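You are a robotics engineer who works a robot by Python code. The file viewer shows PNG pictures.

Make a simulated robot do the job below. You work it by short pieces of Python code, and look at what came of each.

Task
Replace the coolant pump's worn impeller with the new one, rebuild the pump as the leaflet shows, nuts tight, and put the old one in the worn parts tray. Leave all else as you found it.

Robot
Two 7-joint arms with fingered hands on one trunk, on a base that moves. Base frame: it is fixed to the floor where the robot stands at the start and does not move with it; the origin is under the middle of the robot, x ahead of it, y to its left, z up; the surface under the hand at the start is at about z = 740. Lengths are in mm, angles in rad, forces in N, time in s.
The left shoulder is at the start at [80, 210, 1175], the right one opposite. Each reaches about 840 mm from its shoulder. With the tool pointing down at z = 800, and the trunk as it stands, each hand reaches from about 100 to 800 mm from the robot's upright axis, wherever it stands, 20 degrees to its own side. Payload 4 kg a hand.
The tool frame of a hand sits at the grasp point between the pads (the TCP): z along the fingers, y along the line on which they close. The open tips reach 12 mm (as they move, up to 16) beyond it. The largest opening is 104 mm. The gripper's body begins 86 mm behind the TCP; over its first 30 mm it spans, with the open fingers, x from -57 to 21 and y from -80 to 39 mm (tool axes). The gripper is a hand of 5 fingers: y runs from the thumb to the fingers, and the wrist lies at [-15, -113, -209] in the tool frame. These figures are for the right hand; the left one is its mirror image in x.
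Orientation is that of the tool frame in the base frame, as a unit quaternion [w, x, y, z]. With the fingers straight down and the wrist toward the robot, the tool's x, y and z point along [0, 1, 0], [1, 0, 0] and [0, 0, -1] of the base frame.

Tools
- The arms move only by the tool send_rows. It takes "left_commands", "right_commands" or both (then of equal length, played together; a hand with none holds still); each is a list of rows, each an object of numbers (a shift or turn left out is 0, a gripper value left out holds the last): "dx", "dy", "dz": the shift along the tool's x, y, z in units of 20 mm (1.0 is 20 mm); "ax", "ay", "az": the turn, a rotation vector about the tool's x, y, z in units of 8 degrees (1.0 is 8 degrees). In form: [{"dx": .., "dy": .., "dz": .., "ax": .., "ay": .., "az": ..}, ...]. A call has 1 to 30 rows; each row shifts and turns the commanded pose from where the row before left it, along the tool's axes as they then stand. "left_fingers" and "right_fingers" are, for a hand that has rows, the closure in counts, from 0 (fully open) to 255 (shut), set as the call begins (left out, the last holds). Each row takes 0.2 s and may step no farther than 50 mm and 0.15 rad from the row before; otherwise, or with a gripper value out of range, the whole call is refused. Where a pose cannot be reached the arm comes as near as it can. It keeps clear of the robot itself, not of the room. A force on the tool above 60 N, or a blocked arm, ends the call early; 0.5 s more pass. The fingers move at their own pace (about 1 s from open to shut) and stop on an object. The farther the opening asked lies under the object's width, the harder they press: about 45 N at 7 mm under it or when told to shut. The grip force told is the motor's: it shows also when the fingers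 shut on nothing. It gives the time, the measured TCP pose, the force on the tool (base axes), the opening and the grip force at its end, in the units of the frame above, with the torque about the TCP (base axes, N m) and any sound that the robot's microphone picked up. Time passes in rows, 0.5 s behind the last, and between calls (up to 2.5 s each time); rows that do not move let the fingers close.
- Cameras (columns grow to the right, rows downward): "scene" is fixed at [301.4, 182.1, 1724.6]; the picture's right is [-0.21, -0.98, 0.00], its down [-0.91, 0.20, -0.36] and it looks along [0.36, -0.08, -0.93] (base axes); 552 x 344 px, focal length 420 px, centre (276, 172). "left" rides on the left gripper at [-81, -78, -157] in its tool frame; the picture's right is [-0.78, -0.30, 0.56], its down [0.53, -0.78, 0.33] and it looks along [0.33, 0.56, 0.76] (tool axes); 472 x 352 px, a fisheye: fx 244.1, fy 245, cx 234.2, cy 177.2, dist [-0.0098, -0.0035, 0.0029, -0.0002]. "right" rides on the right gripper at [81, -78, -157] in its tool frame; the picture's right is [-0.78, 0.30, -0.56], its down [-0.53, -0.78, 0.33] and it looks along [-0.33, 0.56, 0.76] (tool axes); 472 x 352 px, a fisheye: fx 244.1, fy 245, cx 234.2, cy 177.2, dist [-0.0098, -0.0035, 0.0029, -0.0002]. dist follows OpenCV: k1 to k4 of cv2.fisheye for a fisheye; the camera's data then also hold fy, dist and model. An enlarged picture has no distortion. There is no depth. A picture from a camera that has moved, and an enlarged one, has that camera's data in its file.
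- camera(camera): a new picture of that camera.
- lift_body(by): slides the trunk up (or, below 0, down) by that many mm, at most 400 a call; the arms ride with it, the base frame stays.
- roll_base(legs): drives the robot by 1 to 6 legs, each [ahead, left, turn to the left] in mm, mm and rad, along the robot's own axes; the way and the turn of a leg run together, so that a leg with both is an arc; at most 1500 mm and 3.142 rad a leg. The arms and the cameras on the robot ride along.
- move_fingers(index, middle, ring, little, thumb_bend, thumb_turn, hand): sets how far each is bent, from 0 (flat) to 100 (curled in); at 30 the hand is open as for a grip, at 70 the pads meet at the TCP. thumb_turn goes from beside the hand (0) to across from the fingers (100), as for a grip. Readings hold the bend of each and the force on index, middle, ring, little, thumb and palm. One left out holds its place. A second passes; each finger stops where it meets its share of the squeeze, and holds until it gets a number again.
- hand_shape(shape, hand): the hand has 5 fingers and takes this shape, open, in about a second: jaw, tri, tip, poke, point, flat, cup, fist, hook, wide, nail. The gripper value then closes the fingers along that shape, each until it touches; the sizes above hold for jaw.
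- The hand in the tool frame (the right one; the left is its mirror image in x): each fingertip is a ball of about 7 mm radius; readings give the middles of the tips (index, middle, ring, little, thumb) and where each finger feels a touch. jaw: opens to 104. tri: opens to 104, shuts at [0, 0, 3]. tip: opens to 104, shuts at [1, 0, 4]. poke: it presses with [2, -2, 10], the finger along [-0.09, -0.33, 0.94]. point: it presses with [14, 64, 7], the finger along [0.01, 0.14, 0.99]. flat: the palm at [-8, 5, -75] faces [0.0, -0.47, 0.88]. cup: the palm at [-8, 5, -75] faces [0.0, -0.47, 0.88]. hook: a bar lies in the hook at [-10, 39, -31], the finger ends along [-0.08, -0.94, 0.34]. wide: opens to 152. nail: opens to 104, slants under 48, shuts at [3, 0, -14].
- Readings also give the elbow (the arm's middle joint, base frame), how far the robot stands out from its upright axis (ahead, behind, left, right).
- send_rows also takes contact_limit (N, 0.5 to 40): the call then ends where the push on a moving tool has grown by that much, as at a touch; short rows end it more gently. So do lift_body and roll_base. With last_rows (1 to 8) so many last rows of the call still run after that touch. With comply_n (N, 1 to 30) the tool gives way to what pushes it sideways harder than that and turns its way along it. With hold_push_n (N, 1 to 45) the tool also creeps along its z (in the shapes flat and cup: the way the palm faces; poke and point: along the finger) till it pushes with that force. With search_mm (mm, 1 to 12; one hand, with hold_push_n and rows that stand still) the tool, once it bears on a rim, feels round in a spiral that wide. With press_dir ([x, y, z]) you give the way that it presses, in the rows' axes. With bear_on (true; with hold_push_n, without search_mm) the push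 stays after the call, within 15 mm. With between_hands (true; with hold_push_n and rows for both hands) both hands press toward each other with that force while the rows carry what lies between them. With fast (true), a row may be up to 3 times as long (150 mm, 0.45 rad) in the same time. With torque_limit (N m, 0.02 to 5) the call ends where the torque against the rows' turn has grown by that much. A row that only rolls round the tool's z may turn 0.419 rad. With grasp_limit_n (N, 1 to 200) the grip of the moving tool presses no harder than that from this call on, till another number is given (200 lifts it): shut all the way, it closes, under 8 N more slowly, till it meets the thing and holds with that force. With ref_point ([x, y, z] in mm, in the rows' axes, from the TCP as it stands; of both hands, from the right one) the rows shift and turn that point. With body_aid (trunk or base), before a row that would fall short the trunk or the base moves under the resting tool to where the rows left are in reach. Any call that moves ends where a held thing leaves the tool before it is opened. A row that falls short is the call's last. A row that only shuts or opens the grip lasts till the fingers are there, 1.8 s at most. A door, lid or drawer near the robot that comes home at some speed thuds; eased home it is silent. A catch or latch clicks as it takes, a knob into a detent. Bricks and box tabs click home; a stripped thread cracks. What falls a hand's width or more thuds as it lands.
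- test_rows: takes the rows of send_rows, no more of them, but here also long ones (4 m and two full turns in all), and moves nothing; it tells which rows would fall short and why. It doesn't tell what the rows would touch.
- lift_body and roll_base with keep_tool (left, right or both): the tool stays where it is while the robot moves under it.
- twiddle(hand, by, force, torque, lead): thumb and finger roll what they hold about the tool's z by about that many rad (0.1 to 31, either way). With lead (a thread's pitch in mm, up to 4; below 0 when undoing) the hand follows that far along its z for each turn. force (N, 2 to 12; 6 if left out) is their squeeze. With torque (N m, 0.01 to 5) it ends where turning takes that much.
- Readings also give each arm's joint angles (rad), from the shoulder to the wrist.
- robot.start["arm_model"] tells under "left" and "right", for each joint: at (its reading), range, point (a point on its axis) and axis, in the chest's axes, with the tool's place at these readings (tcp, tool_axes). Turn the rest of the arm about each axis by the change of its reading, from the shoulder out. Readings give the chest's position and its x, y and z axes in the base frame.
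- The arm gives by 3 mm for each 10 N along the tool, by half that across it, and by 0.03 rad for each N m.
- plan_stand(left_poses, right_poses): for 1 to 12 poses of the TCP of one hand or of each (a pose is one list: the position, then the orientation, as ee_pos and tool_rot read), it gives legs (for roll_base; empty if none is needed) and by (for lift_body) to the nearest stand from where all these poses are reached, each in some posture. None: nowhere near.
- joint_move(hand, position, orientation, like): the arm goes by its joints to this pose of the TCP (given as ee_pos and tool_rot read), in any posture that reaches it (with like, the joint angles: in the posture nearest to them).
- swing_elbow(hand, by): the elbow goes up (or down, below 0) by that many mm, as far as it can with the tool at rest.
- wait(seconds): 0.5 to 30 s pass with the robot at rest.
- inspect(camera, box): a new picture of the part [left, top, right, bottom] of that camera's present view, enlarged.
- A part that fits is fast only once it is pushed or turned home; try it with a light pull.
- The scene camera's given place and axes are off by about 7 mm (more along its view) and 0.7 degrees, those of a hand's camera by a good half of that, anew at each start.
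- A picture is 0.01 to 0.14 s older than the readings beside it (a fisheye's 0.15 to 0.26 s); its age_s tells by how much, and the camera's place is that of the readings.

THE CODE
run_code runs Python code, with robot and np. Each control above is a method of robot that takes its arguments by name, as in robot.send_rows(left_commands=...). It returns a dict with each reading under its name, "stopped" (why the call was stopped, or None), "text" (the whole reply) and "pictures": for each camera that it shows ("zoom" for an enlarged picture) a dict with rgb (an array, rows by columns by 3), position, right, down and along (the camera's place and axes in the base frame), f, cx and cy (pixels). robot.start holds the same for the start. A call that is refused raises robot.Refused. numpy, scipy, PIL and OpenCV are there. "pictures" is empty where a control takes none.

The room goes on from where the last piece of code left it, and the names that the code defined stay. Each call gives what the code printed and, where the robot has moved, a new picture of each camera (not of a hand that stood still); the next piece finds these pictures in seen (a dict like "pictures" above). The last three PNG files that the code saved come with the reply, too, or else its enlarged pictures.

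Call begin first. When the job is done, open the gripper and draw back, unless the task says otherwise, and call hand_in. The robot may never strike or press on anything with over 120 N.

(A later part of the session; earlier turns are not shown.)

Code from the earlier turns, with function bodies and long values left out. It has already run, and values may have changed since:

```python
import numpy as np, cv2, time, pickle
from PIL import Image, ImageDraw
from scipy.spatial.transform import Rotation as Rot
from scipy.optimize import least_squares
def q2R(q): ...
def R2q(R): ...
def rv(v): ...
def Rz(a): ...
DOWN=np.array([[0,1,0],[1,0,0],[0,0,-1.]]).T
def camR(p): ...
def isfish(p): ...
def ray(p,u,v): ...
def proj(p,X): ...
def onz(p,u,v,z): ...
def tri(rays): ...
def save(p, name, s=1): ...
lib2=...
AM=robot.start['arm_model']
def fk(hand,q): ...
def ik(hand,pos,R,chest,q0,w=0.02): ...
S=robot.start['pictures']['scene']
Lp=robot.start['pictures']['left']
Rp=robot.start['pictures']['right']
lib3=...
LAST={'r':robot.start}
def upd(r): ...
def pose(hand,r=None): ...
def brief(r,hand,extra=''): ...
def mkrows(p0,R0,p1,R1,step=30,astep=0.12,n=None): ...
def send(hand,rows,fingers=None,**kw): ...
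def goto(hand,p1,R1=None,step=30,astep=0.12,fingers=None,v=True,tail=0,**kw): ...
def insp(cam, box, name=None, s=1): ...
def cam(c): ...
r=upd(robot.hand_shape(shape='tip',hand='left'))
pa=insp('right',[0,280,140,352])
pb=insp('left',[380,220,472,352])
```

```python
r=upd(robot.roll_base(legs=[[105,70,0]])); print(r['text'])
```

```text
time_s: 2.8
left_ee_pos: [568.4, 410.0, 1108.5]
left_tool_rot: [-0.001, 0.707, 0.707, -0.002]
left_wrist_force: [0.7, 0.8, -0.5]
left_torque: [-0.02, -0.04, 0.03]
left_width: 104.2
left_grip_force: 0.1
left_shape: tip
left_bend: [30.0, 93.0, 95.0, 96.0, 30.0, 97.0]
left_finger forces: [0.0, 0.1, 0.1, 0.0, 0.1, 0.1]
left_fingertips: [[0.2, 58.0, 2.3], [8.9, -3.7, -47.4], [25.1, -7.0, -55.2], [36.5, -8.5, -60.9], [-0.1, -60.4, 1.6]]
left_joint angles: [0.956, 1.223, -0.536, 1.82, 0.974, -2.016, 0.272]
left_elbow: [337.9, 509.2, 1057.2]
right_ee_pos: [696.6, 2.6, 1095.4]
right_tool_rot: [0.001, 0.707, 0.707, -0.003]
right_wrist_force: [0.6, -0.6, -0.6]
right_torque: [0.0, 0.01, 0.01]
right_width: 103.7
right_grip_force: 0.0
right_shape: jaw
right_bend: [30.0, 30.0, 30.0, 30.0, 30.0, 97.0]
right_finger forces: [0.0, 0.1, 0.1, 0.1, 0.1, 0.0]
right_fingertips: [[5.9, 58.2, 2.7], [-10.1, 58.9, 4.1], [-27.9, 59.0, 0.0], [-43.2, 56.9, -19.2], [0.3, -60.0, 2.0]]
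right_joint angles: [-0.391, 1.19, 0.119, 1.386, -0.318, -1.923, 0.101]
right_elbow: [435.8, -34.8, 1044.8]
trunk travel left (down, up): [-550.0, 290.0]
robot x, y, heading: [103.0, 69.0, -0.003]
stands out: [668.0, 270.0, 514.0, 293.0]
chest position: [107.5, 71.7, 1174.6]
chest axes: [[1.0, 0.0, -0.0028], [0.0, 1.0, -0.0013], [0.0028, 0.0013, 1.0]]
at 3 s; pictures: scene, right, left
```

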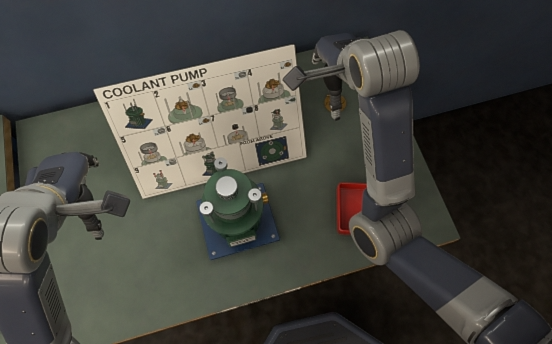

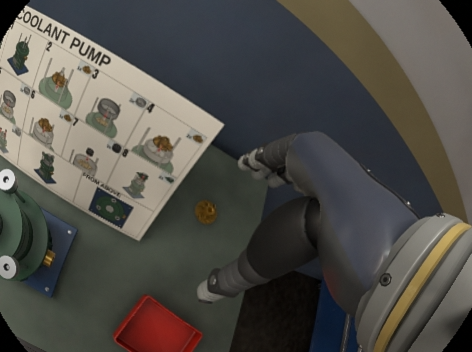

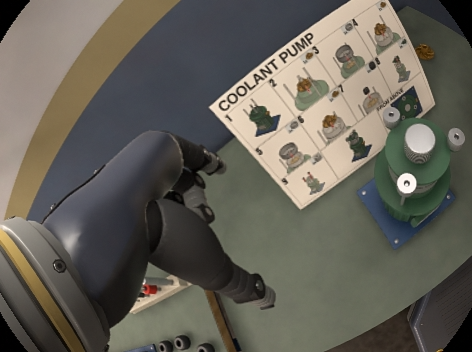

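```python
def box_around(p,X,half):
    X=np.array(X,float); o=np.array(p['position']); d=(X-o)/np.linalg.norm(X-o)
    a=np.cross(d,[0,0,1.]); a/=np.linalg.norm(a); b=np.cross(d,a)
    P=np.array([X+half*(np.cos(t)*a+np.sin(t)*b) for t in np.linspace(0,2*np.pi,16)])
    uv=proj(p,P); H,W=p['rgb'].shape[:2]
    l,t=np.maximum(uv.min(0),0); rr,bb=np.minimum(uv.max(0),[W,H])
    return [l,t,rr,bb]
def look(c,X,half,name=None,s=2,p=None):
    p=p or cam(c); return insp(c,box_around(p,X,half),name,s)
VIEWS=[]
def view(hand):
    upd(robot.wait(seconds=0.5))
    p=cam(hand); d=dict(hand=hand,pose=pose(hand),full=p,z={})
    for k,(X,h) in dict(top=([582,215,965],85),base=([582,215,745],130),l1=([760,330,890],125),l2=([768,125,890],125)).items():
        b=box_around(p,X,h)
        if b[2]-b[0]>25 and b[3]-b[1]>25:
            try: d['z'][k]=insp(hand,b)
            except Exception as e: print('x',e)
    VIEWS.append(d); return d
def Rw(yaw=0,pitch=0,roll=0):  # base-axis turns of the DOWN pose, degrees; pitch>0 points fingers ahead
    return Rz(np.radians(yaw))@rv([0,-np.radians(pitch),0])@rv([np.radians(roll),0,0])@DOWN
view('left'); view('right')
goto('right',[600,-120,1060],DOWN)
for P,a in [([520,360,1050],(-25,0,0)),([500,270,1060],(0,0,0)),([580,280,1060],(-45,0,0)),([540,400,1000],(-20,25,0)),([560,440,940],(-40,10,0)),([540,400,1050],(15,10,-15)),([520,220,1070],(25,10,0))]:
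    if P[1]==220: goto('left',[520,300,1080],Rw(10,5,0),v=False)
    r=goto('left',P,Rw(*a)); print(r['left_joint angles']); view('left')
def sheet(ims,name,cols=4,w=330):
    rows=(len(ims)+cols-1)//cols; S=Image.new('RGB',(cols*w,rows*w))
    for i,a in enumerate(ims):
        im=Image.fromarray(np.asarray(a).astype(np.uint8)); im.thumbnail((w,w)); S.paste(im,((i%cols)*w,(i//cols)*w))
    S.save(name)
sheet([v['z']['top']['rgb'] for v in VIEWS if 'top' in v['z']],'a.png',5,280)
sheet([v['full']['rgb'] for v in VIEWS],'b.png',5,280)
```

```text
t=6.1 right p=[ 598.6 -120.  1060.5] rot=[ 0.   -0.16  0.  ] F=[0.5 0.5 0.4] T=[-0.02  0.01  0.  ] w=103.7 g=0.2 ff=[0.0, 0.0, 0.1, 0.1, 0.0, 0.1] stop=None 
 t=7.8 left p=[ 516.3  359.8 1050.3] rot=[  0.08  -0.08 -25.07] F=[ 0.1 -1.3 -0.8] T=[-0.01 -0.01  0.03] w=104.2 g=0.0 ff=[0.1, 0.0, 0.0, 0.0, 0.0, 0.0] stop=None 
[1.208, 1.1, -0.768, 2.019, 1.312, -1.808, 0.044]
 t=9.6 left p=[ 502.4  270.5 1061.2] rot=[-0.08  0.24  0.16] F=[-0.5  0.  -0.8] T=[-0.01  0.01 -0.01] w=104.2 g=0.0 ff=[0.0, 0.0, 0.0, 0.0, 0.0, 0.0] stop=None 
[1.047, 1.482, -1.031, 2.251, 1.237, -1.766, 1.038]
 t=11.8 left p=[ 579.8  279.  1058.7] rot=[ -0.17   0.   -44.97] F=[ 0.3  0.  -0.5] T=[ 0.03  0.01 -0.01] w=104.2 g=0.0 ff=[0.0, 0.0, 0.0, 0.0, 0.0, 0.1] stop=None 
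[1.018, 1.363, -1.004, 1.772, 1.531, -1.517, -0.106]
 t=14.0 left p=[540.8 401.  998.8] rot=[ -4.6  -25.13 -19.87] F=[-0.7  0.7  0.1] T=[ 0.02  0.02 -0.01] w=104.2 g=0.1 ff=[0.0, 0.0, 0.1, 0.0, 0.0, 0.0] stop=None 
[1.7, 0.698, -1.066, 2.072, 1.285, -1.265, -0.398]
 t=16.0 left p=[559.8 440.9 942.9] rot=[ -3.56  -9.36 -40.01] F=[0.9 0.2 0.1] T=[ 0.02  0.01 -0.01] w=104.2 g=0.1 ff=[0.0, 0.1, 0.1, 0.0, 0.0, 0.0] stop=None 
[1.452, 0.913, -1.018, 1.634, 1.461, -1.471, -0.77]
 t=18.5 left p=[ 540.   397.7 1047.5] rot=[-13.94 -11.98  13.45] F=[ 0.1  0.  -0.4] T=[ 0.   -0.02 -0.02] w=104.2 g=0.1 ff=[0.0, 0.0, 0.0, 0.0, 0.1, 0.0] stop=None 
[1.438, 0.995, -0.913, 2.157, 1.03, -1.562, 0.609]
 t=22.0 left p=[ 521.1  217.9 1071. ] rot=[ 2.13 -9.97 25.01] F=[0.2 0.8 1.1] T=[-0.02  0.05  0.01] w=104.2 g=0.1 ff=[0.0, 0.0, 0.1, 0.0, 0.1, 0.1] stop=None 
[0.618, 1.794, -1.279, 2.194, 1.133, -1.993, 1.85]
at 23 s; pictures: scene, right, left, a.png, b.png
```

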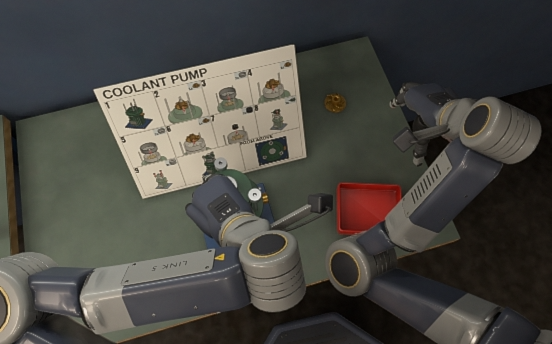

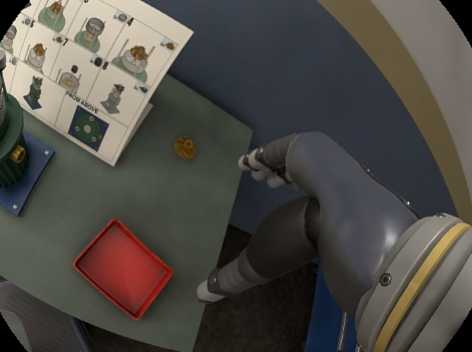

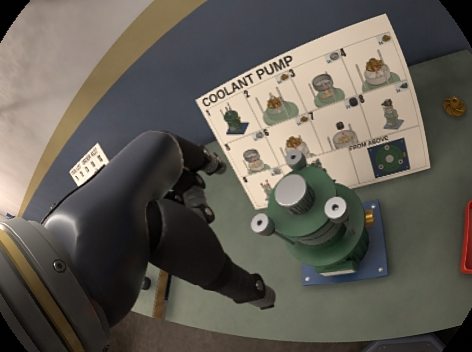

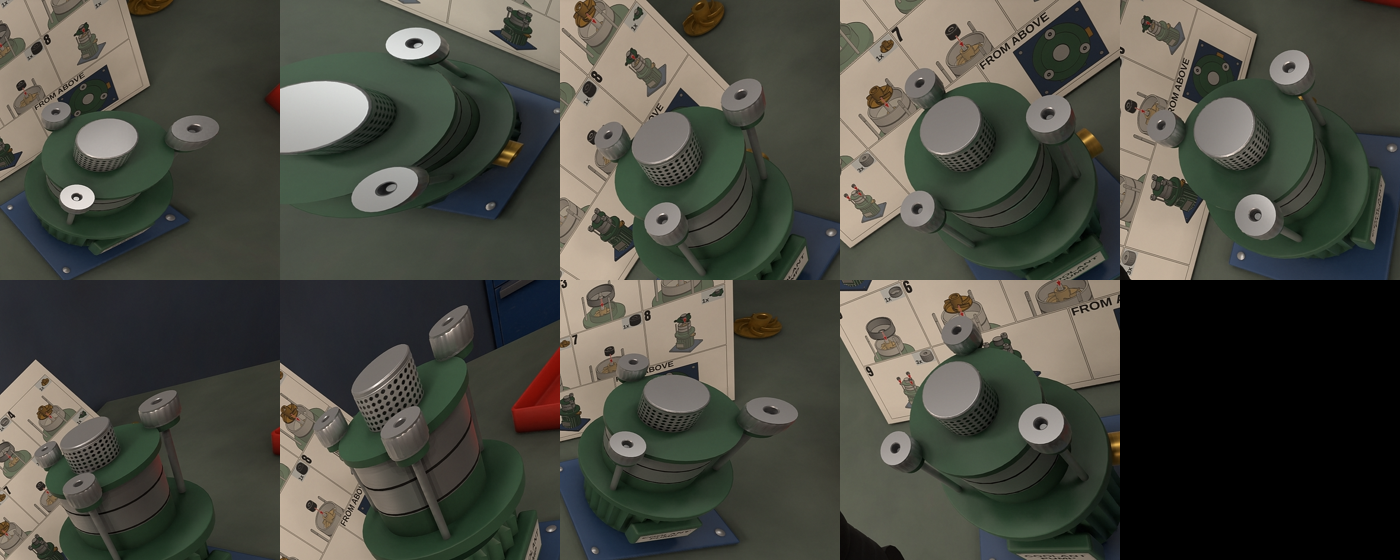

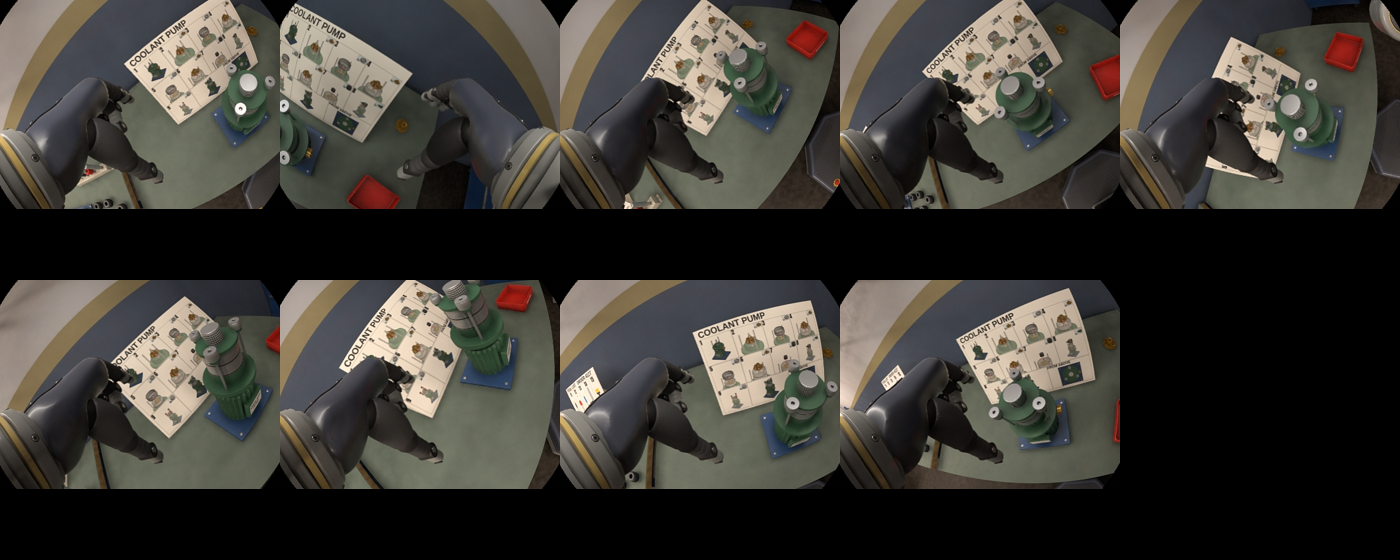

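```python
goto('left',[540,330,1080],Rw(0,5,0),v=False)
goto('left',[560,520,1020],Rw(0,10,0))
view('right')
for P,a in [([540,60,1050],(25,5,0)),([520,150,1060],(0,10,0)),([590,140,1060],(45,0,0)),([540,30,1000],(20,25,0)),([560,-10,940],(30,10,0)),([540,30,1050],(-15,10,15)),([540,190,1070],(-10,15,0))]:
    if P[1]==190: goto('right',[530,110,1080],Rw(-10,10,0),v=False)
    r=goto('right',P,Rw(*a)); print(r['right_joint angles']); view('right')
goto('right',[540,100,1090],Rw(0,10,0),v=False)
goto('right',[560,-120,1020],Rw(0,10,0))
d=dict(hand='scene',full=cam('scene'),z={})
for k,(X,h) in dict(top=([582,215,965],85),base=([582,215,745],130),l1=([760,330,890],150),l2=([768,125,890],150)).items():
    d['z'][k]=insp('scene',box_around(d['full'],X,h))
VIEWS.append(d)
pickle.dump(VIEWS,open('views.pkl','wb'))
sheet([v['z']['top']['rgb'] for v in VIEWS[9:] if 'top' in v['z']],'a.png',5,280)
sheet([v['full']['rgb'] for v in VIEWS[9:]],'b.png',5,280)
```

```text
t=26.3 left p=[ 558.9  522.2 1022. ] rot=[-0.16 -9.74 -0.41] F=[0.1 0.8 0.3] T=[0.03 0.   0.01] w=104.2 g=0.1 ff=[0.0, 0.0, 0.0, 0.0, 0.0, 0.0] stop=None 
 t=28.6 right p=[ 539.3   59.5 1049. ] rot=[ 1.39 -4.99 24.93] F=[-1.1  0.5  0.4] T=[0.   0.01 0.02] w=103.7 g=0.0 ff=[0.0, 0.0, 0.1, 0.1, 0.0, 0.0] stop=None 
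[-1.316, 1.239, 0.997, 2.028, -0.866, -1.742, -0.756]
 t=30.4 right p=[ 519.2  149.3 1059.3] rot=[ -0.32 -10.06   0.24] F=[ 0.2 -0.1 -0.2] T=[ 0.03 -0.01  0.02] w=103.7 g=0.1 ff=[0.0, 0.0, 0.1, 0.0, 0.0, 0.0] stop=None 
[-1.607, 1.119, 0.829, 1.815, -1.274, -1.52, 0.093]
 t=33.2 right p=[ 591.5  140.8 1058. ] rot=[ 0.42  0.08 44.72] F=[-0.3  0.4 -0.6] T=[ 0.01 -0.02  0.01] w=103.7 g=0.1 ff=[0.0, 0.1, 0.0, 0.0, 0.0, 0.0] stop=None 
[-1.169, 1.381, 1.009, 1.573, -0.778, -1.744, -0.853]
 t=35.6 right p=[ 540.8   28.8 1001. ] rot=[  4.19 -24.88  19.63] F=[0.  1.  0.4] T=[ 0.02 -0.05  0.  ] w=103.7 g=0.2 ff=[0.0, 0.0, 0.1, 0.1, 0.1, 0.0] stop=None 
[-1.621, 0.909, 1.449, 2.318, -0.326, -1.306, -0.775]
 t=37.1 right p=[559.6 -11.2 938.6] rot=[  2.63 -10.01  30.2 ] F=[ 0.2  0.3 -0.3] T=[-0.04 -0.05 -0.01] w=103.7 g=0.1 ff=[0.0, 0.0, 0.0, 0.1, 0.0, 0.0] stop=None 
[-1.218, 0.906, 1.4, 2.112, -0.265, -1.646, -1.025]
 t=39.4 right p=[ 538.5   31.8 1049.7] rot=[ 13.7  -11.74 -13.78] F=[-0.8 -0.1  0.2] T=[-0.01 -0.01  0.02] w=103.7 g=0.1 ff=[0.0, 0.0, 0.0, 0.0, 0.1, 0.0] stop=None 
[-1.562, 1.206, 1.105, 2.164, -1.115, -1.379, -0.077]
 t=42.1 right p=[ 540.3  188.1 1070.2] rot=[ -1.14 -14.97  -9.68] F=[-0.3  0.8 -0.2] T=[-0.02 -0.02  0.01] w=103.7 g=0.0 ff=[0.0, 0.0, 0.0, 0.0, 0.0, 0.0] stop=None 
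[-1.634, 1.203, 0.862, 1.571, -1.517, -1.403, 0.426]
 t=46.1 right p=[ 559.4 -118.1 1019.5] rot=[ 0.   -9.9   0.08] F=[ 0.4  0.1 -0.4] T=[ 0.02  0.01 -0.03] w=103.7 g=0.0 ff=[0.0, 0.0, 0.0, 0.1, 0.1, 0.1] stop=None
at 46 s; pictures: scene, right, left, a.png, b.png
```

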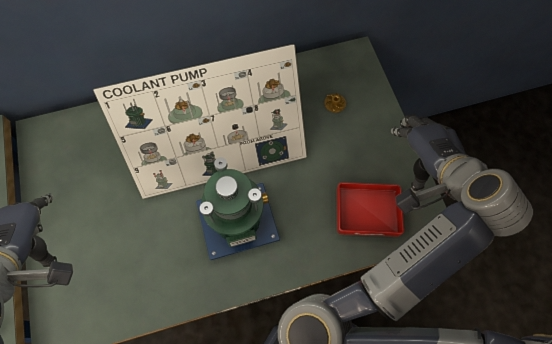

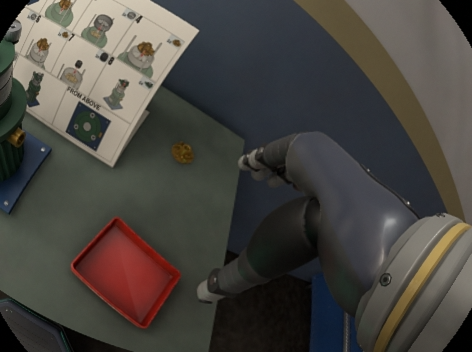

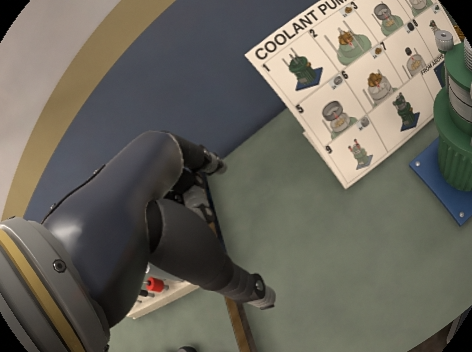

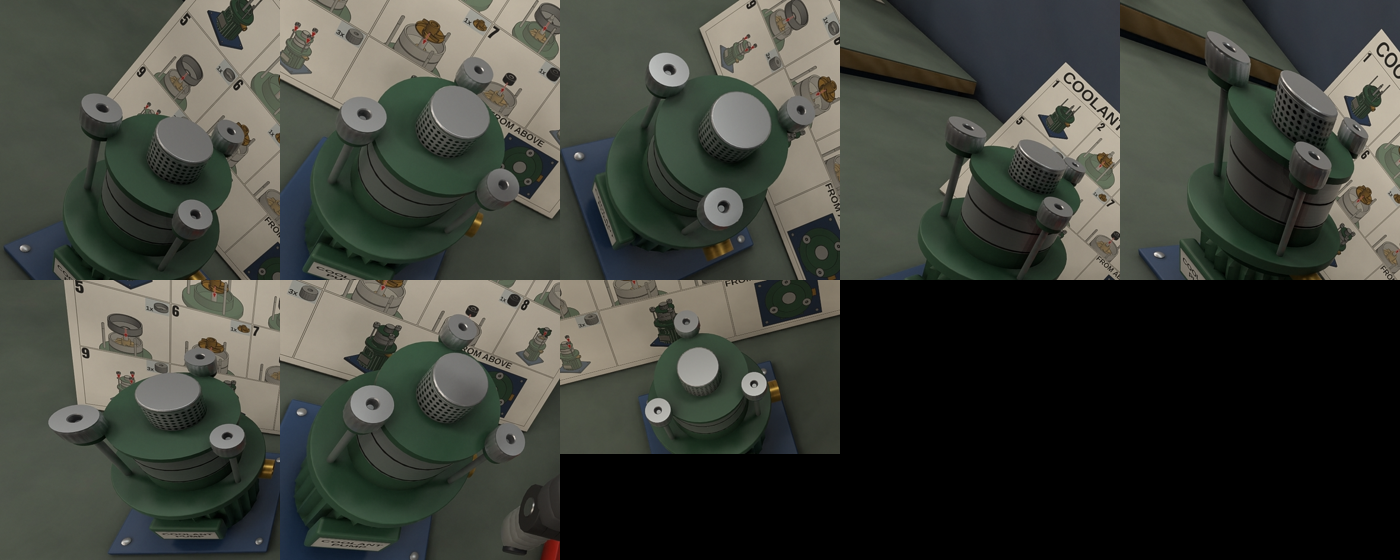

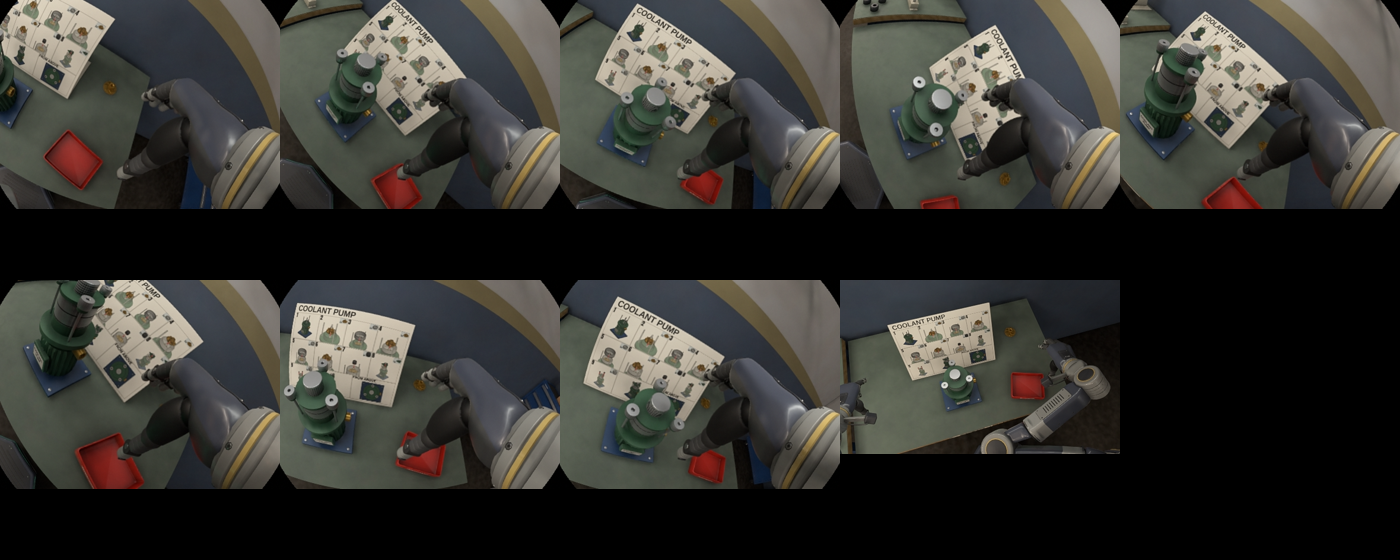

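```python
O=np.array([813,429,1024.]); ex=np.array([832,25,1026.])-O; ex/=np.linalg.norm(ex); ey=np.array([683,435,738.])-O; ey-=ex*(ey@ex); ey/=np.linalg.norm(ey)
SC=2.0; W_,H_=900,720; OFF=20
gx,gy=np.meshgrid(np.arange(W_),np.arange(H_))
def plane_pt(x,y): return O+np.multiply.outer(np.asarray(x)/SC-OFF,ex)+np.multiply.outer(np.asarray(y)/SC-OFF,ey)
PP=plane_pt(gx.ravel(),gy.ravel())
def rect(p):
    uv=proj(p,PP).astype(np.float32); g=cv2.cvtColor(p['rgb'].astype(np.uint8),cv2.COLOR_RGB2GRAY)
    z=((PP-p['position'])@camR(p))[:,2]; uv[z<=0]=-100
    im=cv2.remap(g,uv[:,0].reshape(H_,W_)-0.5,uv[:,1].reshape(H_,W_)-0.5,cv2.INTER_CUBIC)
    m=cv2.remap(np.full_like(g,255),uv[:,0].reshape(H_,W_)-0.5,uv[:,1].reshape(H_,W_)-0.5,cv2.INTER_NEAREST)
    return im,m
sv=VIEWS[-1]
a,ma=rect(sv['z']['l1']); b,mb=rect(sv['z']['l2'])
T=np.where((gx<450)&(ma>0),a,b)
Image.fromarray(T).save('a.png')
mask=np.zeros_like(T); mask[60:620,60:830]=255; mask[470:,330:640]=0
F=cv2.goodFeaturesToTrack(cv2.GaussianBlur(T,(0,0),1.5),140,0.03,28,mask=mask,blockSize=15).reshape(-1,2).astype(int)
print(len(F))
def ncc(im,t,c,sr,h=18):
    x,y=int(round(c[0])),int(round(c[1]))
    if x-h-sr<0 or y-h-sr<0 or x+h+sr+1>W_ or y+h+sr+1>H_: return None
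    res=cv2.matchTemplate(im[y-h-sr:y+h+sr+1,x-h-sr:x+h+sr+1],t,cv2.TM_CCOEFF_NORMED)
    j,i=np.unravel_index(res.argmax(),res.shape)
    if i in(0,2*sr) or j in (0,2*sr): return None
    dx=0.5*(res[j,i-1]-res[j,i+1])/(res[j,i-1]-2*res[j,i]+res[j,i+1]); dy=0.5*(res[j-1,i]-res[j+1,i])/(res[j-1,i]-2*res[j,i]+res[j+1,i])
    return x+i-sr+dx,y+j-sr+dy,res[j,i]
OBS=[]
Tb=cv2.GaussianBlur(T,(0,0),0.8)
for vi,v in enumerate(VIEWS):
    n=0
    for k in ('l1','l2'):
        if k not in v['z']: continue
        p=v['z'][k]; im,m=rect(p); im=cv2.GaussianBlur(im,(0,0),0.8); m=cv2.erode(m,np.ones((41,41),np.uint8))
        src=[];dst=[];ids=[]
        for fi,(x,y) in enumerate(F):
            o=ncc(im,Tb[y-18:y+19,x-18:x+19],(x,y),40)
            if o and o[2]>0.85 and m[int(o[1]),int(o[0])]>0: src.append((x,y));dst.append(o[:2]);ids.append(fi)
        if len(src)<8: continue
        Hh,inl=cv2.findHomography(np.array(src,float),np.array(dst,float),cv2.RANSAC,1.2)
        if Hh is None or inl.sum()<8: continue
        for fi,d_,ok in zip(ids,dst,inl.ravel()):
            if ok:
                X=plane_pt(d_[0],d_[1]); c=(X-p['position'])@camR(p); OBS.append((vi,fi,c/np.linalg.norm(c))); n+=1
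    print(vi,v['hand'],n,end='; ')
```

```text
125
0 left 122; 1 right 41; 2 left 92; 3 left 102; 4 left 50; 5 left 86; 6 left 67; 7 left 118; 8 left 112; 9 right 113; 10 right 93; 11 right 107; 12 right 58; 13 right 68; 14 right 65; 15 right 124; 16 right 113; 17 scene 189;
at 46 s; pictures: a.png
```

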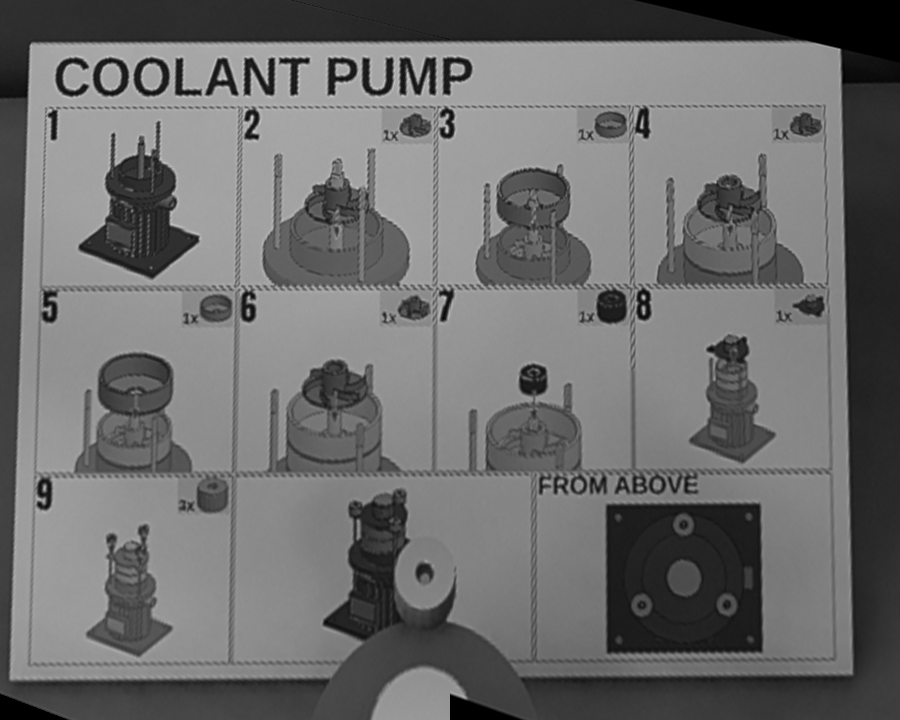

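```python
from scipy.sparse import lil_matrix
CAMS=['left','right','scene']; NV=len(VIEWS); NF=len(F)
vR=np.array([camR(v['full']) for v in VIEWS]); vP=np.array([v['full']['position'] for v in VIEWS]); vC=np.array([CAMS.index(v['hand']) for v in VIEWS])
nrm=np.cross(ex,ey)
ov=np.array([o[0] for o in OBS]); of=np.array([o[1] for o in OBS]); od=np.array([o[2] for o in OBS])
uv0=F/SC-OFF
EXTRA=[]  # (view, point id, dir)
def unpack(x):
    he=x[:18].reshape(3,6); pl=x[18:21]; dv=x[21:21+6*NV].reshape(NV,6); uv=x[21+6*NV:21+6*NV+2*NF].reshape(NF,2); ex3=x[21+6*NV+2*NF:].reshape(-1,3)
    return he,pl,dv,uv,ex3
def poses(he,dv):
    Rr=Rot.from_rotvec(dv[:,3:]*1e-3).as_matrix()@vR@Rot.from_rotvec(he[vC,3:]*1e-3).as_matrix()
    P=vP+np.einsum('nij,nj->ni',vR,he[vC,:3])+dv[:,:3]
    return Rr,P
def resid(x):
    he,pl,dv,uv,e3=unpack(x); Rr,P=poses(he,dv)
    X=O+np.outer(uv[:,0],ex)+np.outer(uv[:,1],ey)+np.outer(pl[0]+pl[1]*1e-2*uv[:,0]+pl[2]*1e-2*uv[:,1],nrm)
    c=np.einsum('nij,ni->nj',Rr[ov],X[of]-P[ov]); c/=np.linalg.norm(c,axis=1)[:,None]
    r=[((c-od)/0.0007).ravel()]
    if len(EXTRA):
        ev=np.array([o[0] for o in EXTRA]); ef=np.array([o[1] for o in EXTRA]); ed=np.array([o[2] for o in EXTRA])
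        c=np.einsum('nij,ni->nj',Rr[ev],e3[ef]-P[ev]); c/=np.linalg.norm(c,axis=1)[:,None]; r.append(((c-ed)/0.0005).ravel())
    sg=np.where(vC[:,None]==2,0.01,np.array([0.7,0.7,0.7,2,2,2]))
    r+= [(dv/sg).ravel(),(he/np.array([[4]*3+[7]*3]*2+[[10]*3+[12]*3])).ravel(),((uv-uv0)/50).ravel()]
    return np.concatenate(r)
x0=np.r_[np.zeros(21+6*NV),uv0.ravel()]
t=time.time(); s=least_squares(resid,x0,loss='soft_l1',f_scale=2,max_nfev=25); print(time.time()-t,s.cost)
he,pl,dv,uv,_=unpack(s.x); print(he); print(pl); print(dv); print(np.std(s.fun[:3*len(ov)]))
C=np.linalg.inv(s.jac.T@s.jac); print(np.sqrt(np.diag(C))[:21].reshape(-1,3))
XB=s.x
```

```text
8.665264368057251 1267.5875316950244
[[ 0.61  0.6  -2.11 -1.63 -5.07  0.1 ]
 [-3.23  2.15 -7.2  -1.68 -0.72  2.31]
 [-0.81 -4.26  0.02  4.84 -0.56 -2.17]]
[23.28  1.23 -7.93]
[[-0.09  1.42 -1.35  2.61 -0.39  1.  ]
 [-1.96 -0.34 -0.76  0.5   0.72 -0.88]
 [-0.82 -1.23 -1.5   0.65  1.09  0.62]
 [-0.85  1.37 -0.68 -1.14  0.98  1.84]
 [-1.68 -3.39 -1.67 -1.21  1.15 -0.72]
 [-1.52 -0.78  2.5  -0.29 -1.13 -0.01]
 [-4.58 -1.08  1.7   0.14 -0.6  -0.88]
 [-1.05  2.02  0.48  3.3  -0.13  0.76]
 [-0.72  4.88  0.49  0.83 -0.35  0.87]
 [ 0.21  1.09 -1.07 -2.92 -1.67 -0.35]
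 [-0.29  0.8  -0.23  0.56  0.27 -0.68]
 [-1.11 -1.34 -0.38  0.72  1.55  0.17]
 [-1.92  1.57 -0.71 -0.07  0.82  1.02]
 [-2.92  1.71  2.77  2.52 -0.58  0.47]
 [-2.53  2.51  0.39 -0.62 -0.14  1.46]
 [-1.95 -2.5   0.62 -0.92  0.34 -1.54]
 [-0.29 -3.44  0.26  1.73  0.84 -0.86]
 [ 0.09  0.   -0.03 -0.    0.05  0.  ]]
0.7526780090425207
[[1.23 1.07 1.69]
 [1.76 1.7  1.97]
 [1.3  1.11 1.6 ]
 [1.72 1.69 1.98]
 [2.06 2.11 2.71]
 [2.15 2.13 2.18]
 [1.58 0.2  0.15]]
at 46 s; pictures: none, as the robot has not moved
```

```python
t=time.time(); s=least_squares(resid,XB,x_scale='jac',max_nfev=60); print(time.time()-t,s.cost,s.status,s.nfev)
he,pl,dv,uv,_=unpack(s.x); print(he); print(pl); print(dv); print(np.std(s.fun[:3*len(ov)]))
XB=s.x
for v in VIEWS[:9:2]:
    p,R=v['pose']; print(R.T@(v['full']['position']-p), (R.T@camR(v['full']))[:,2])
```

```text
2.0523576736450195 168.12603206273434 2 4
[[-3.24 -0.28  3.67  5.07 -2.74 -1.53]
 [ 0.03 -0.66 -2.59  0.27 -1.91  2.66]
 [-2.01 -9.88 -3.54  6.14  0.39 -3.81]]
[33.34  1.2  -9.78]
[[ 0.85  0.11 -0.2   1.85  0.08  1.56]
 [-0.25 -0.33  0.56  2.19  0.   -0.19]
 [ 0.22  0.17 -0.89  1.81  0.95 -0.56]
 [-0.69  0.04  0.25 -1.04  0.33  0.06]
 [-0.44  0.02 -0.12 -0.87  1.11 -0.96]
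 [ 0.31 -0.5   0.1   0.4  -0.35  0.49]
 [-0.71  0.64  0.27 -0.79  0.81 -0.22]
 [ 0.17  0.25  0.03  0.54 -0.96 -0.13]
 [ 0.16  0.23  0.62  0.31 -1.66  0.02]
 [ 1.21  0.6  -0.56 -0.17 -2.12 -0.82]
 [ 0.67 -0.55 -0.35 -0.6  -0.77 -0.59]
 [-0.19 -0.11 -0.57 -0.43  1.33  1.48]
 [-0.48 -1.02  0.45 -1.77  0.3  -0.25]
 [-0.59  0.31  0.32  1.65 -0.54  1.76]
 [-0.69  0.81  0.3  -1.71  1.21  0.68]
 [-0.31 -0.61  0.32 -0.16 -0.51 -1.04]
 [ 0.7  -0.05 -0.63 -0.48 -0.19 -1.01]
 [ 0.    0.    0.   -0.   -0.    0.  ]]
0.2373571847119696
[ -81.32  -80.87 -156.64] [0.33 0.56 0.76]
[ -81.33  -78.92 -158.02] [0.33 0.56 0.76]
[ -81.24  -78.65 -157.67] [0.33 0.55 0.76]
[ -82.91  -78.3  -156.24] [0.33 0.56 0.76]
[ -81.75  -79.   -155.87] [0.33 0.55 0.76]
at 46 s; pictures: none, as the robot has not moved
```

```python
HE={c:he[i].copy() for i,c in enumerate(CAMS)}
lib4=r'''
from scipy.ndimage import map_coordinates, gaussian_filter
def fix(p,c,d=None):
    q=dict(p); R0=camR(p); R=R0@rv(HE[c][3:]*1e-3); P=np.array(p['position'])+R0@HE[c][:3]
    if d is not None: R=rv(d[3:]*1e-3)@R; P=P+d[:3]
    q['position']=P; q['right'],q['down'],q['along']=R.T; q['cam']=c; return q
def fcam(c): return fix(cam(c),c)
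def flook(c,X,half,name=None,s=2):
    p=fcam(c); return fix(insp(c,box_around(p,X,half),name,s),c)
def circ(c,r,n=90,a0=0,a1=2*np.pi,N=None):
    t=np.linspace(a0,a1,n,endpoint=False); d=np.c_[np.cos(t),np.sin(t),0*t]
    if N is not None:
        N=np.array(N,float)/np.linalg.norm(N); ax=np.cross([0,0,1.],N); s=np.linalg.norm(ax)
        if s>1e-9: d=d@rv(ax/s*np.arctan2(s,N[2])).T
    return np.array(c)+r*d,d
def sample(p,X,sm=0.6):
    uv=proj(p,X.reshape(-1,3))-0.5; im=p['rgb'].astype(float)
    return np.stack([map_coordinates(gaussian_filter(im[...,k],sm),[uv[:,1],uv[:,0]],order=1,cval=np.nan) for k in range(3)],-1).reshape(X.shape[:-1]+(3,))
def edges(p,c,r,w=2.,sign=0,n=72,thr=4,a0=0,a1=2*np.pi):
    P,d=circ(c,r,n,a0,a1); s=np.linspace(-w,w,int(w*20)+1)
    X=P[:,None,:]+s[None,:,None]*d[:,None,:]; I=sample(p,X); G=np.gradient(I,s,axis=1)
    g=np.linalg.norm(G,axis=2) if sign==0 else sign*G.mean(2)*1.7
    out=[]
    for i in range(n):
        if np.isnan(g[i]).any(): continue
        j=g[i].argmax()
        if 0<j<len(s)-1 and g[i,j]>thr: out.append(X[i,j])
    return np.array(out).reshape(-1,3)
def fitcirc(ps,c,r,ws=(2.5,1.2,0.7),sign=0,fixz=False,fixr=False,thr=4,arcs=None):
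    c=np.array(c,float)
    for w in ws:
        Os=[];Ds=[]
        for k,p in enumerate(ps):
            E=edges(p,c,r,w,sign,thr=thr,**(dict(a0=arcs[k][0],a1=arcs[k][1]) if arcs else {})); Os.append(np.tile(p['position'],(len(E),1))); Ds.append(E-p['position'])
        Oo=np.vstack(Os); D=np.vstack(Ds)
        def f(x):
            z=c[2] if fixz else x[2]; rr=r if fixr else x[3]
            X=Oo+D*((z-Oo[:,2])/D[:,2])[:,None]; return np.hypot(X[:,0]-x[0],X[:,1]-x[1])-rr
        s=least_squares(f,np.r_[c,r],loss='cauchy',f_scale=w/5)
        c=np.r_[s.x[:2],c[2] if fixz else s.x[2]]; r=r if fixr else s.x[3]
    return c,float(r),float(np.mean(np.abs(s.fun)<0.3)),len(s.fun)
def overlay(p,circles=(),pts=(),s=2,name=None,col=(255,0,255)):
    im=Image.fromarray(p['rgb'].astype(np.uint8)); im=im.resize((int(im.width*s),int(im.height*s)),Image.LANCZOS); D=ImageDraw.Draw(im)
    for c in circles:
        for u,v in proj(p,circ(c[0],c[1],60,N=c[2] if len(c)>2 else None)[0])*s: D.ellipse([u-0.8,v-0.8,u+0.8,v+0.8],fill=col)
    for X in pts:
        u,v=proj(p,X)[0]*s; D.line([u-6,v,u+6,v],fill=(0,255,255)); D.line([u,v-6,u,v+6],fill=(0,255,255))
    if name: im.save(name)
    return np.array(im)
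def sheet(ims,name,cols=4,w=330):
    rows=(len(ims)+cols-1)//cols; S=Image.new('RGB',(cols*w,rows*w))
    for i,a in enumerate(ims):
        im=Image.fromarray(np.asarray(a).astype(np.uint8)); k=w/max(im.size); im=im.resize((int(im.width*k),int(im.height*k)),Image.LANCZOS); S.paste(im,((i%cols)*w,(i//cols)*w))
    S.save(name)
def topview(p,c,half=60,res=6):
    n=int(2*half*res); a=(np.arange(n)+0.5)/res-half; A,B=np.meshgrid(a,a)
    X=np.stack([c[0]-B,c[1]-A,0*A+c[2]],-1); return np.nan_to_num(sample(p,X,0.3)).astype(np.uint8)
'''
open('lib4.py','w').write(lib4); exec(lib4)
TOPS=[fix(v['z']['top'],v['hand'],dv[i]) for i,v in enumerate(VIEWS) if 'top' in v['z']]
k=472/280
# rough nut centres from two sheets
l=TOPS[3]; r_=fix(VIEWS[11]['z']['top'],'right',dv[11])
N0={'A':tri([ray(l,(921-840)*k,81*k),ray(r_,(476-280)*k,69*k)])[0],'B':tri([ray(l,(1048-840)*k,117*k),ray(r_,(499-280)*k,184*k)])[0],'C':tri([ray(l,(918-840)*k,209*k),ray(r_,(364-280)*k,114*k)])[0]}
print(N0)
good=[TOPS[i] for i in (2,3,4,8,9,10,11,15,16)]
NUT={}
for n,c in N0.items():
    c1,r1,q,m=fitcirc(good,c,13); c2,r2,q2,m2=fitcirc(good,c1,3.7,ws=(1.5,0.8),sign=1); print(n,c1,r1,q,m,'hole',c2,r2,q2); NUT[n]=c1
cen=np.mean(list(NUT.values()),0); print(cen,[np.linalg.norm(c-cen) for c in NUT.values()],[np.degrees(np.arctan2(*(c-cen)[1::-1])) for c in NUT.values()])
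ck=fitcirc(good,cen+[0,0,12],21,ws=(4,2,1)); print('knob',ck)
cc=fitcirc(good,cen-[0,0,16],50,ws=(4,2,1)); print('cover',cc)
cs=[(c,13) for c in NUT.values()]+[ck[:2],cc[:2]]
sheet([overlay(TOPS[i],cs) for i in (3,6,11,13)],'a.png',2,700)
```

```text
{'A': array([663.59, 221.27, 957.88]), 'B': array([569.49, 168.05, 970.57]), 'C': array([559.65, 261.46, 977.14])}
A [665.03 221.74 956.18] 12.86859548228361 0.5188679245283019 212 hole [664.57 221.66 956.5 ] 4.388452364224082 0.6296296296296297
B [565.22 167.59 979.88] 11.892358337513548 0.7885532591414944 629 hole [565.09 167.9  979.71] 3.6437274584357944 0.6344262295081967
C [558.4  260.87 979.68] 11.902511560191007 0.8018720748829953 641 hole [558.3  261.04 979.47] 3.769339152257424 0.6856240126382307
[596.22 216.74 971.91] [np.float64(70.76593919706117), np.float64(58.64771455723537), np.float64(58.63726839926882)] [np.float64(4.159885321385409), np.float64(-122.24466679769543), np.float64(130.5867694637352)]
knob (array([588.93, 216.57, 992.35]), 19.52000082887996, 0.6185064935064936, 616)
cover (array([590.75, 216.53, 962.96]), 47.43531885746106, 0.481994459833795, 361)
at 46 s; pictures: a.png
```

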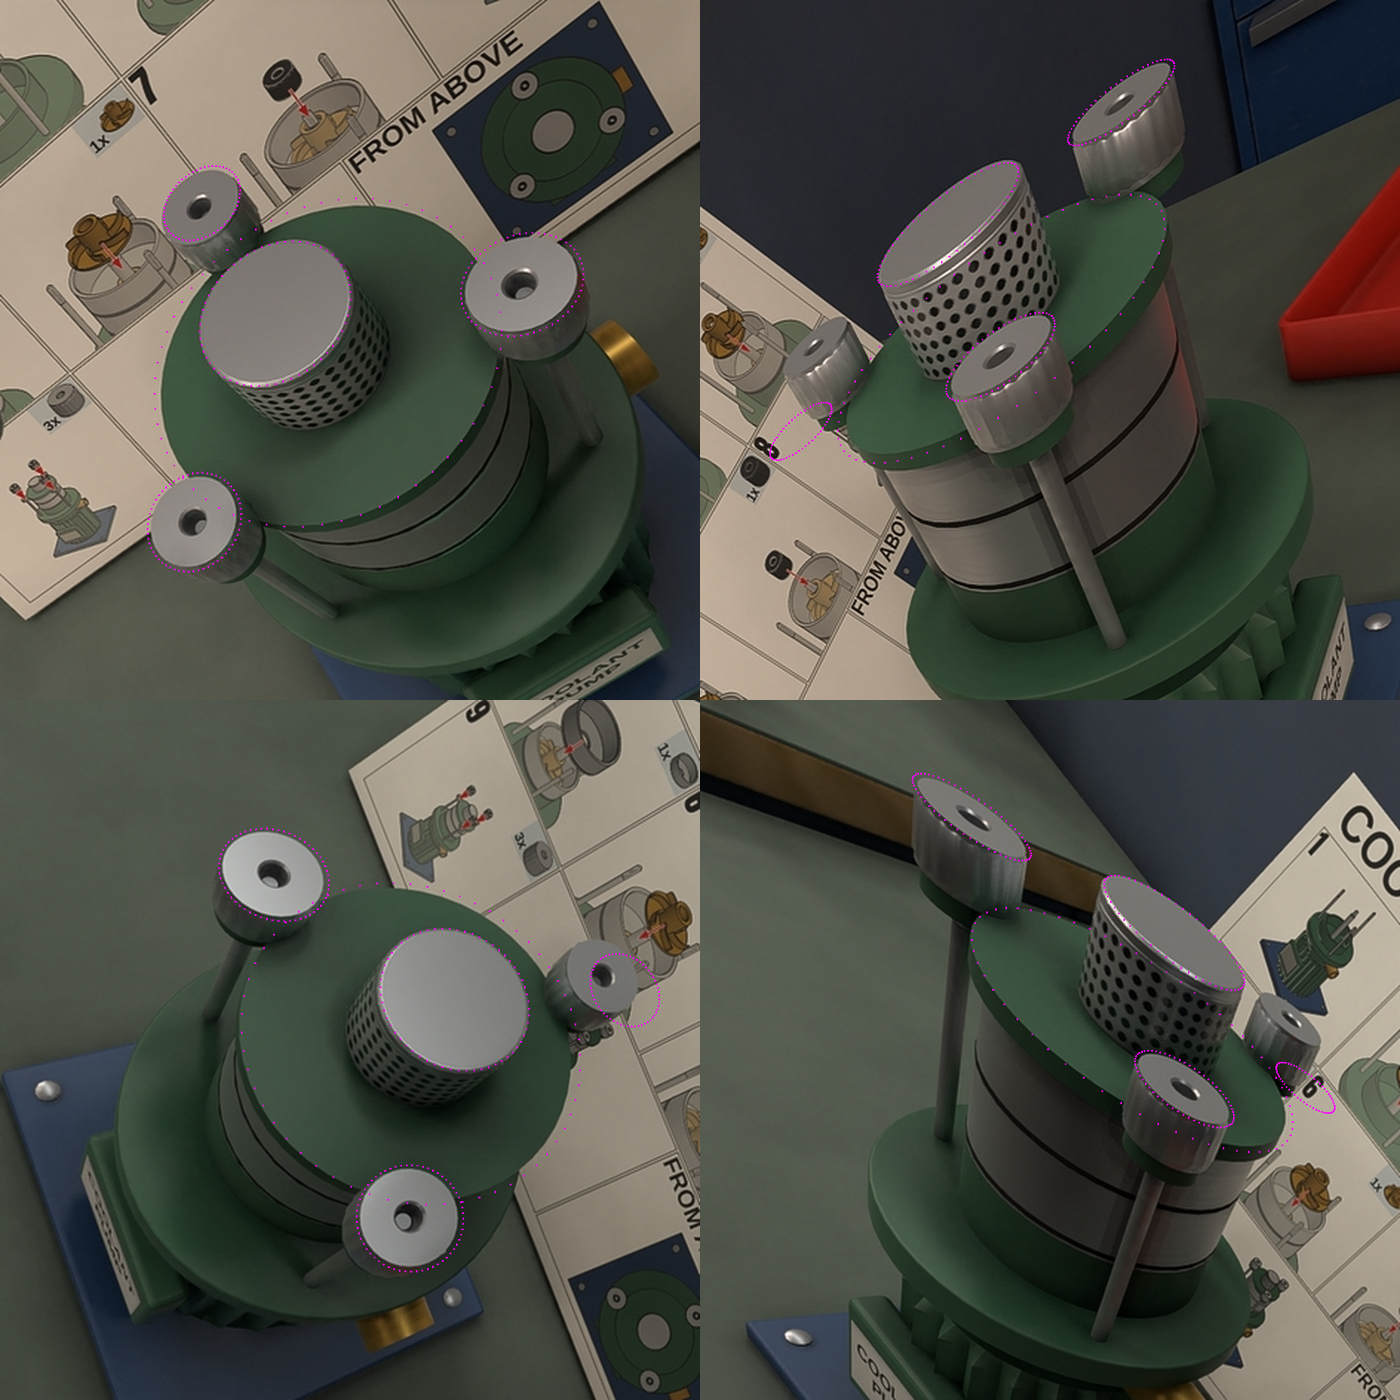

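```python
NUT['A']=np.array([642.7,220.5,979.8])
for n in 'ABC':
    c1,r1,q,m=fitcirc(good,NUT[n],12); print(n,c1,r1,q,m); NUT[n]=c1
EXTRA=[]
for vi,v in enumerate(VIEWS):
    if 'top' not in v['z']: continue
    p=fix(v['z']['top'],v['hand'],dv[vi])
    for ni,n in enumerate('ABC'):
        c=NUT[n]; uvp=proj(p,c)[0]
        if not(25<uvp[0]<p['rgb'].shape[1]-25 and 25<uvp[1]<p['rgb'].shape[0]-25): continue
        el=np.degrees(np.arcsin((p['position']-c)[2]/np.linalg.norm(p['position']-c)))
        if el<40: continue
        c1,r1,q,m=fitcirc([p],c,11.9,ws=(2.5,1.2,0.7),fixz=True)
        print(vi,n,c1-c,round(r1,2),round(q,2),m,round(el),end=' | ')
        if q>0.7 and abs(r1-11.9)<0.25:
            d=(c1-p['position'])@camR(p); EXTRA.append((vi,ni,d/np.linalg.norm(d)))
    print()
x0=np.r_[XB[:21+6*NV+2*NF],np.array([NUT[n] for n in 'ABC']).ravel()]
s=least_squares(resid,x0,x_scale='jac',max_nfev=60); print(s.cost,s.status,s.nfev)
he,pl,dv,uv,e3=unpack(s.x); print(he); print(e3); print(dv.std(0)); print(np.std(s.fun[3*len(ov):3*len(ov)+3*len(EXTRA)]))
C=np.linalg.inv(s.jac.T@s.jac); print(np.sqrt(np.diag(C))[:18].reshape(-1,3),np.sqrt(np.diag(C))[-9:])
```

```text
A [642.52 220.12 979.84] 11.897284844851264 0.7589743589743589 585
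B [565.22 167.59 979.88] 11.896119363259103 0.810126582278481 632
C [558.4  260.87 979.68] 11.901480009196487 0.797191887675507 641
0 A [-0.16  0.04  0.  ] 11.81 0.93 67 57 | 0 B [-0.03  0.07  0.  ] 11.86 0.99 72 58 | 0 C [-0.13 -0.09  0.  ] 11.9 1.0 72 71 | 
1 A [0.19 0.15 0.  ] 11.87 1.0 72 64 | 1 B [0.2  0.19 0.  ] 11.87 1.0 72 71 | 
2 A [ 0.34 -0.14  0.  ] 11.87 0.81 68 42 | 2 B [ 0.43 -0.27  0.  ] 11.85 0.94 70 46 | 2 C [ 0.41 -0.28  0.  ] 11.88 0.99 69 56 | 
3 A [0.07 0.13 0.  ] 11.83 0.87 67 47 | 3 B [0.18 0.07 0.  ] 11.87 0.94 72 59 | 3 C [0.16 0.07 0.  ] 11.86 1.0 69 58 | 
4 A [ 0.32 -0.09  0.  ] 11.84 0.87 63 52 | 4 B [ 0.35 -0.18  0.  ] 11.87 1.0 72 58 | 4 C [ 0.41 -0.1   0.  ] 11.9 0.99 72 69 | 


7 A [-0.08  0.1   0.  ] 11.83 0.79 66 44 | 7 B [-0.    0.06  0.  ] 11.87 0.97 71 47 | 7 C [ 0.02 -0.03  0.  ] 11.88 0.99 72 59 | 
8 A [-0.14 -0.09  0.  ] 11.91 0.83 64 47 | 8 B [-0.11 -0.07  0.  ] 11.86 1.0 72 62 | 8 C [-0.11 -0.16  0.  ] 11.86 1.0 72 52 | 
10 A [-0.14 -0.13  0.  ] 11.8 0.85 66 41 | 10 B [-0.17 -0.02  0.  ] 11.89 0.96 72 54 | 10 C [-0.11 -0.05  0.  ] 11.85 0.94 70 46 | 
11 A [-0.04  0.12  0.  ] 11.82 0.87 68 44 | 11 B [0.06 0.11 0.  ] 11.87 0.96 72 54 | 11 C [0.06 0.1  0.  ] 11.89 0.93 72 57 | 
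12 A [-0.25  0.16  0.  ] 11.86 0.89 66 53 | 12 B [-0.29  0.24  0.  ] 11.89 1.0 72 69 | 12 C [-0.27  0.2   0.  ] 11.9 0.99 72 59 | 


15 A [-0.06 -0.09  0.  ] 11.87 0.84 56 45 | 15 B [ 0.   -0.15  0.  ] 11.87 0.94 72 59 | 15 C [-0.02 -0.14  0.  ] 11.86 0.97 69 49 | 
16 A [-0.21  0.1   0.  ] 11.86 0.88 64 46 | 16 B [-0.16  0.09  0.  ] 11.9 0.9 67 52 | 16 C [-0.17  0.06  0.  ] 11.89 1.0 72 61 | 
17 A [ 0.01 -0.04  0.  ] 11.9 0.94 70 66 | 17 B [ 0.01 -0.13  0.  ] 11.94 1.0 72 71 | 17 C [-0.03 -0.13  0.  ] 11.96 0.99 72 71 | 
173.08730650557956 2 4
[[-2.56 -0.22  3.82  5.08 -3.8  -1.39]
 [ 0.23 -0.17 -2.17  0.97 -2.62  2.83]
 [-1.47 -9.76 -3.13  6.21 -0.1  -3.83]]
[[642.56 219.94 979.42]
 [565.3  167.37 979.43]
 [558.38 260.61 979.4 ]]
[0.63 0.52 0.51 1.1  0.85 0.9 ]
0.15442594996995748
[[0.76 0.63 1.09]
 [1.38 1.34 1.49]
 [0.82 0.65 1.03]
 [1.39 1.33 1.47]
 [1.28 1.37 1.91]
 [1.56 1.48 1.56]] [0.56 0.53 1.09 0.55 0.52 1.09 0.56 0.52 1.09]
at 46 s; pictures: none, as the robot has not moved
```

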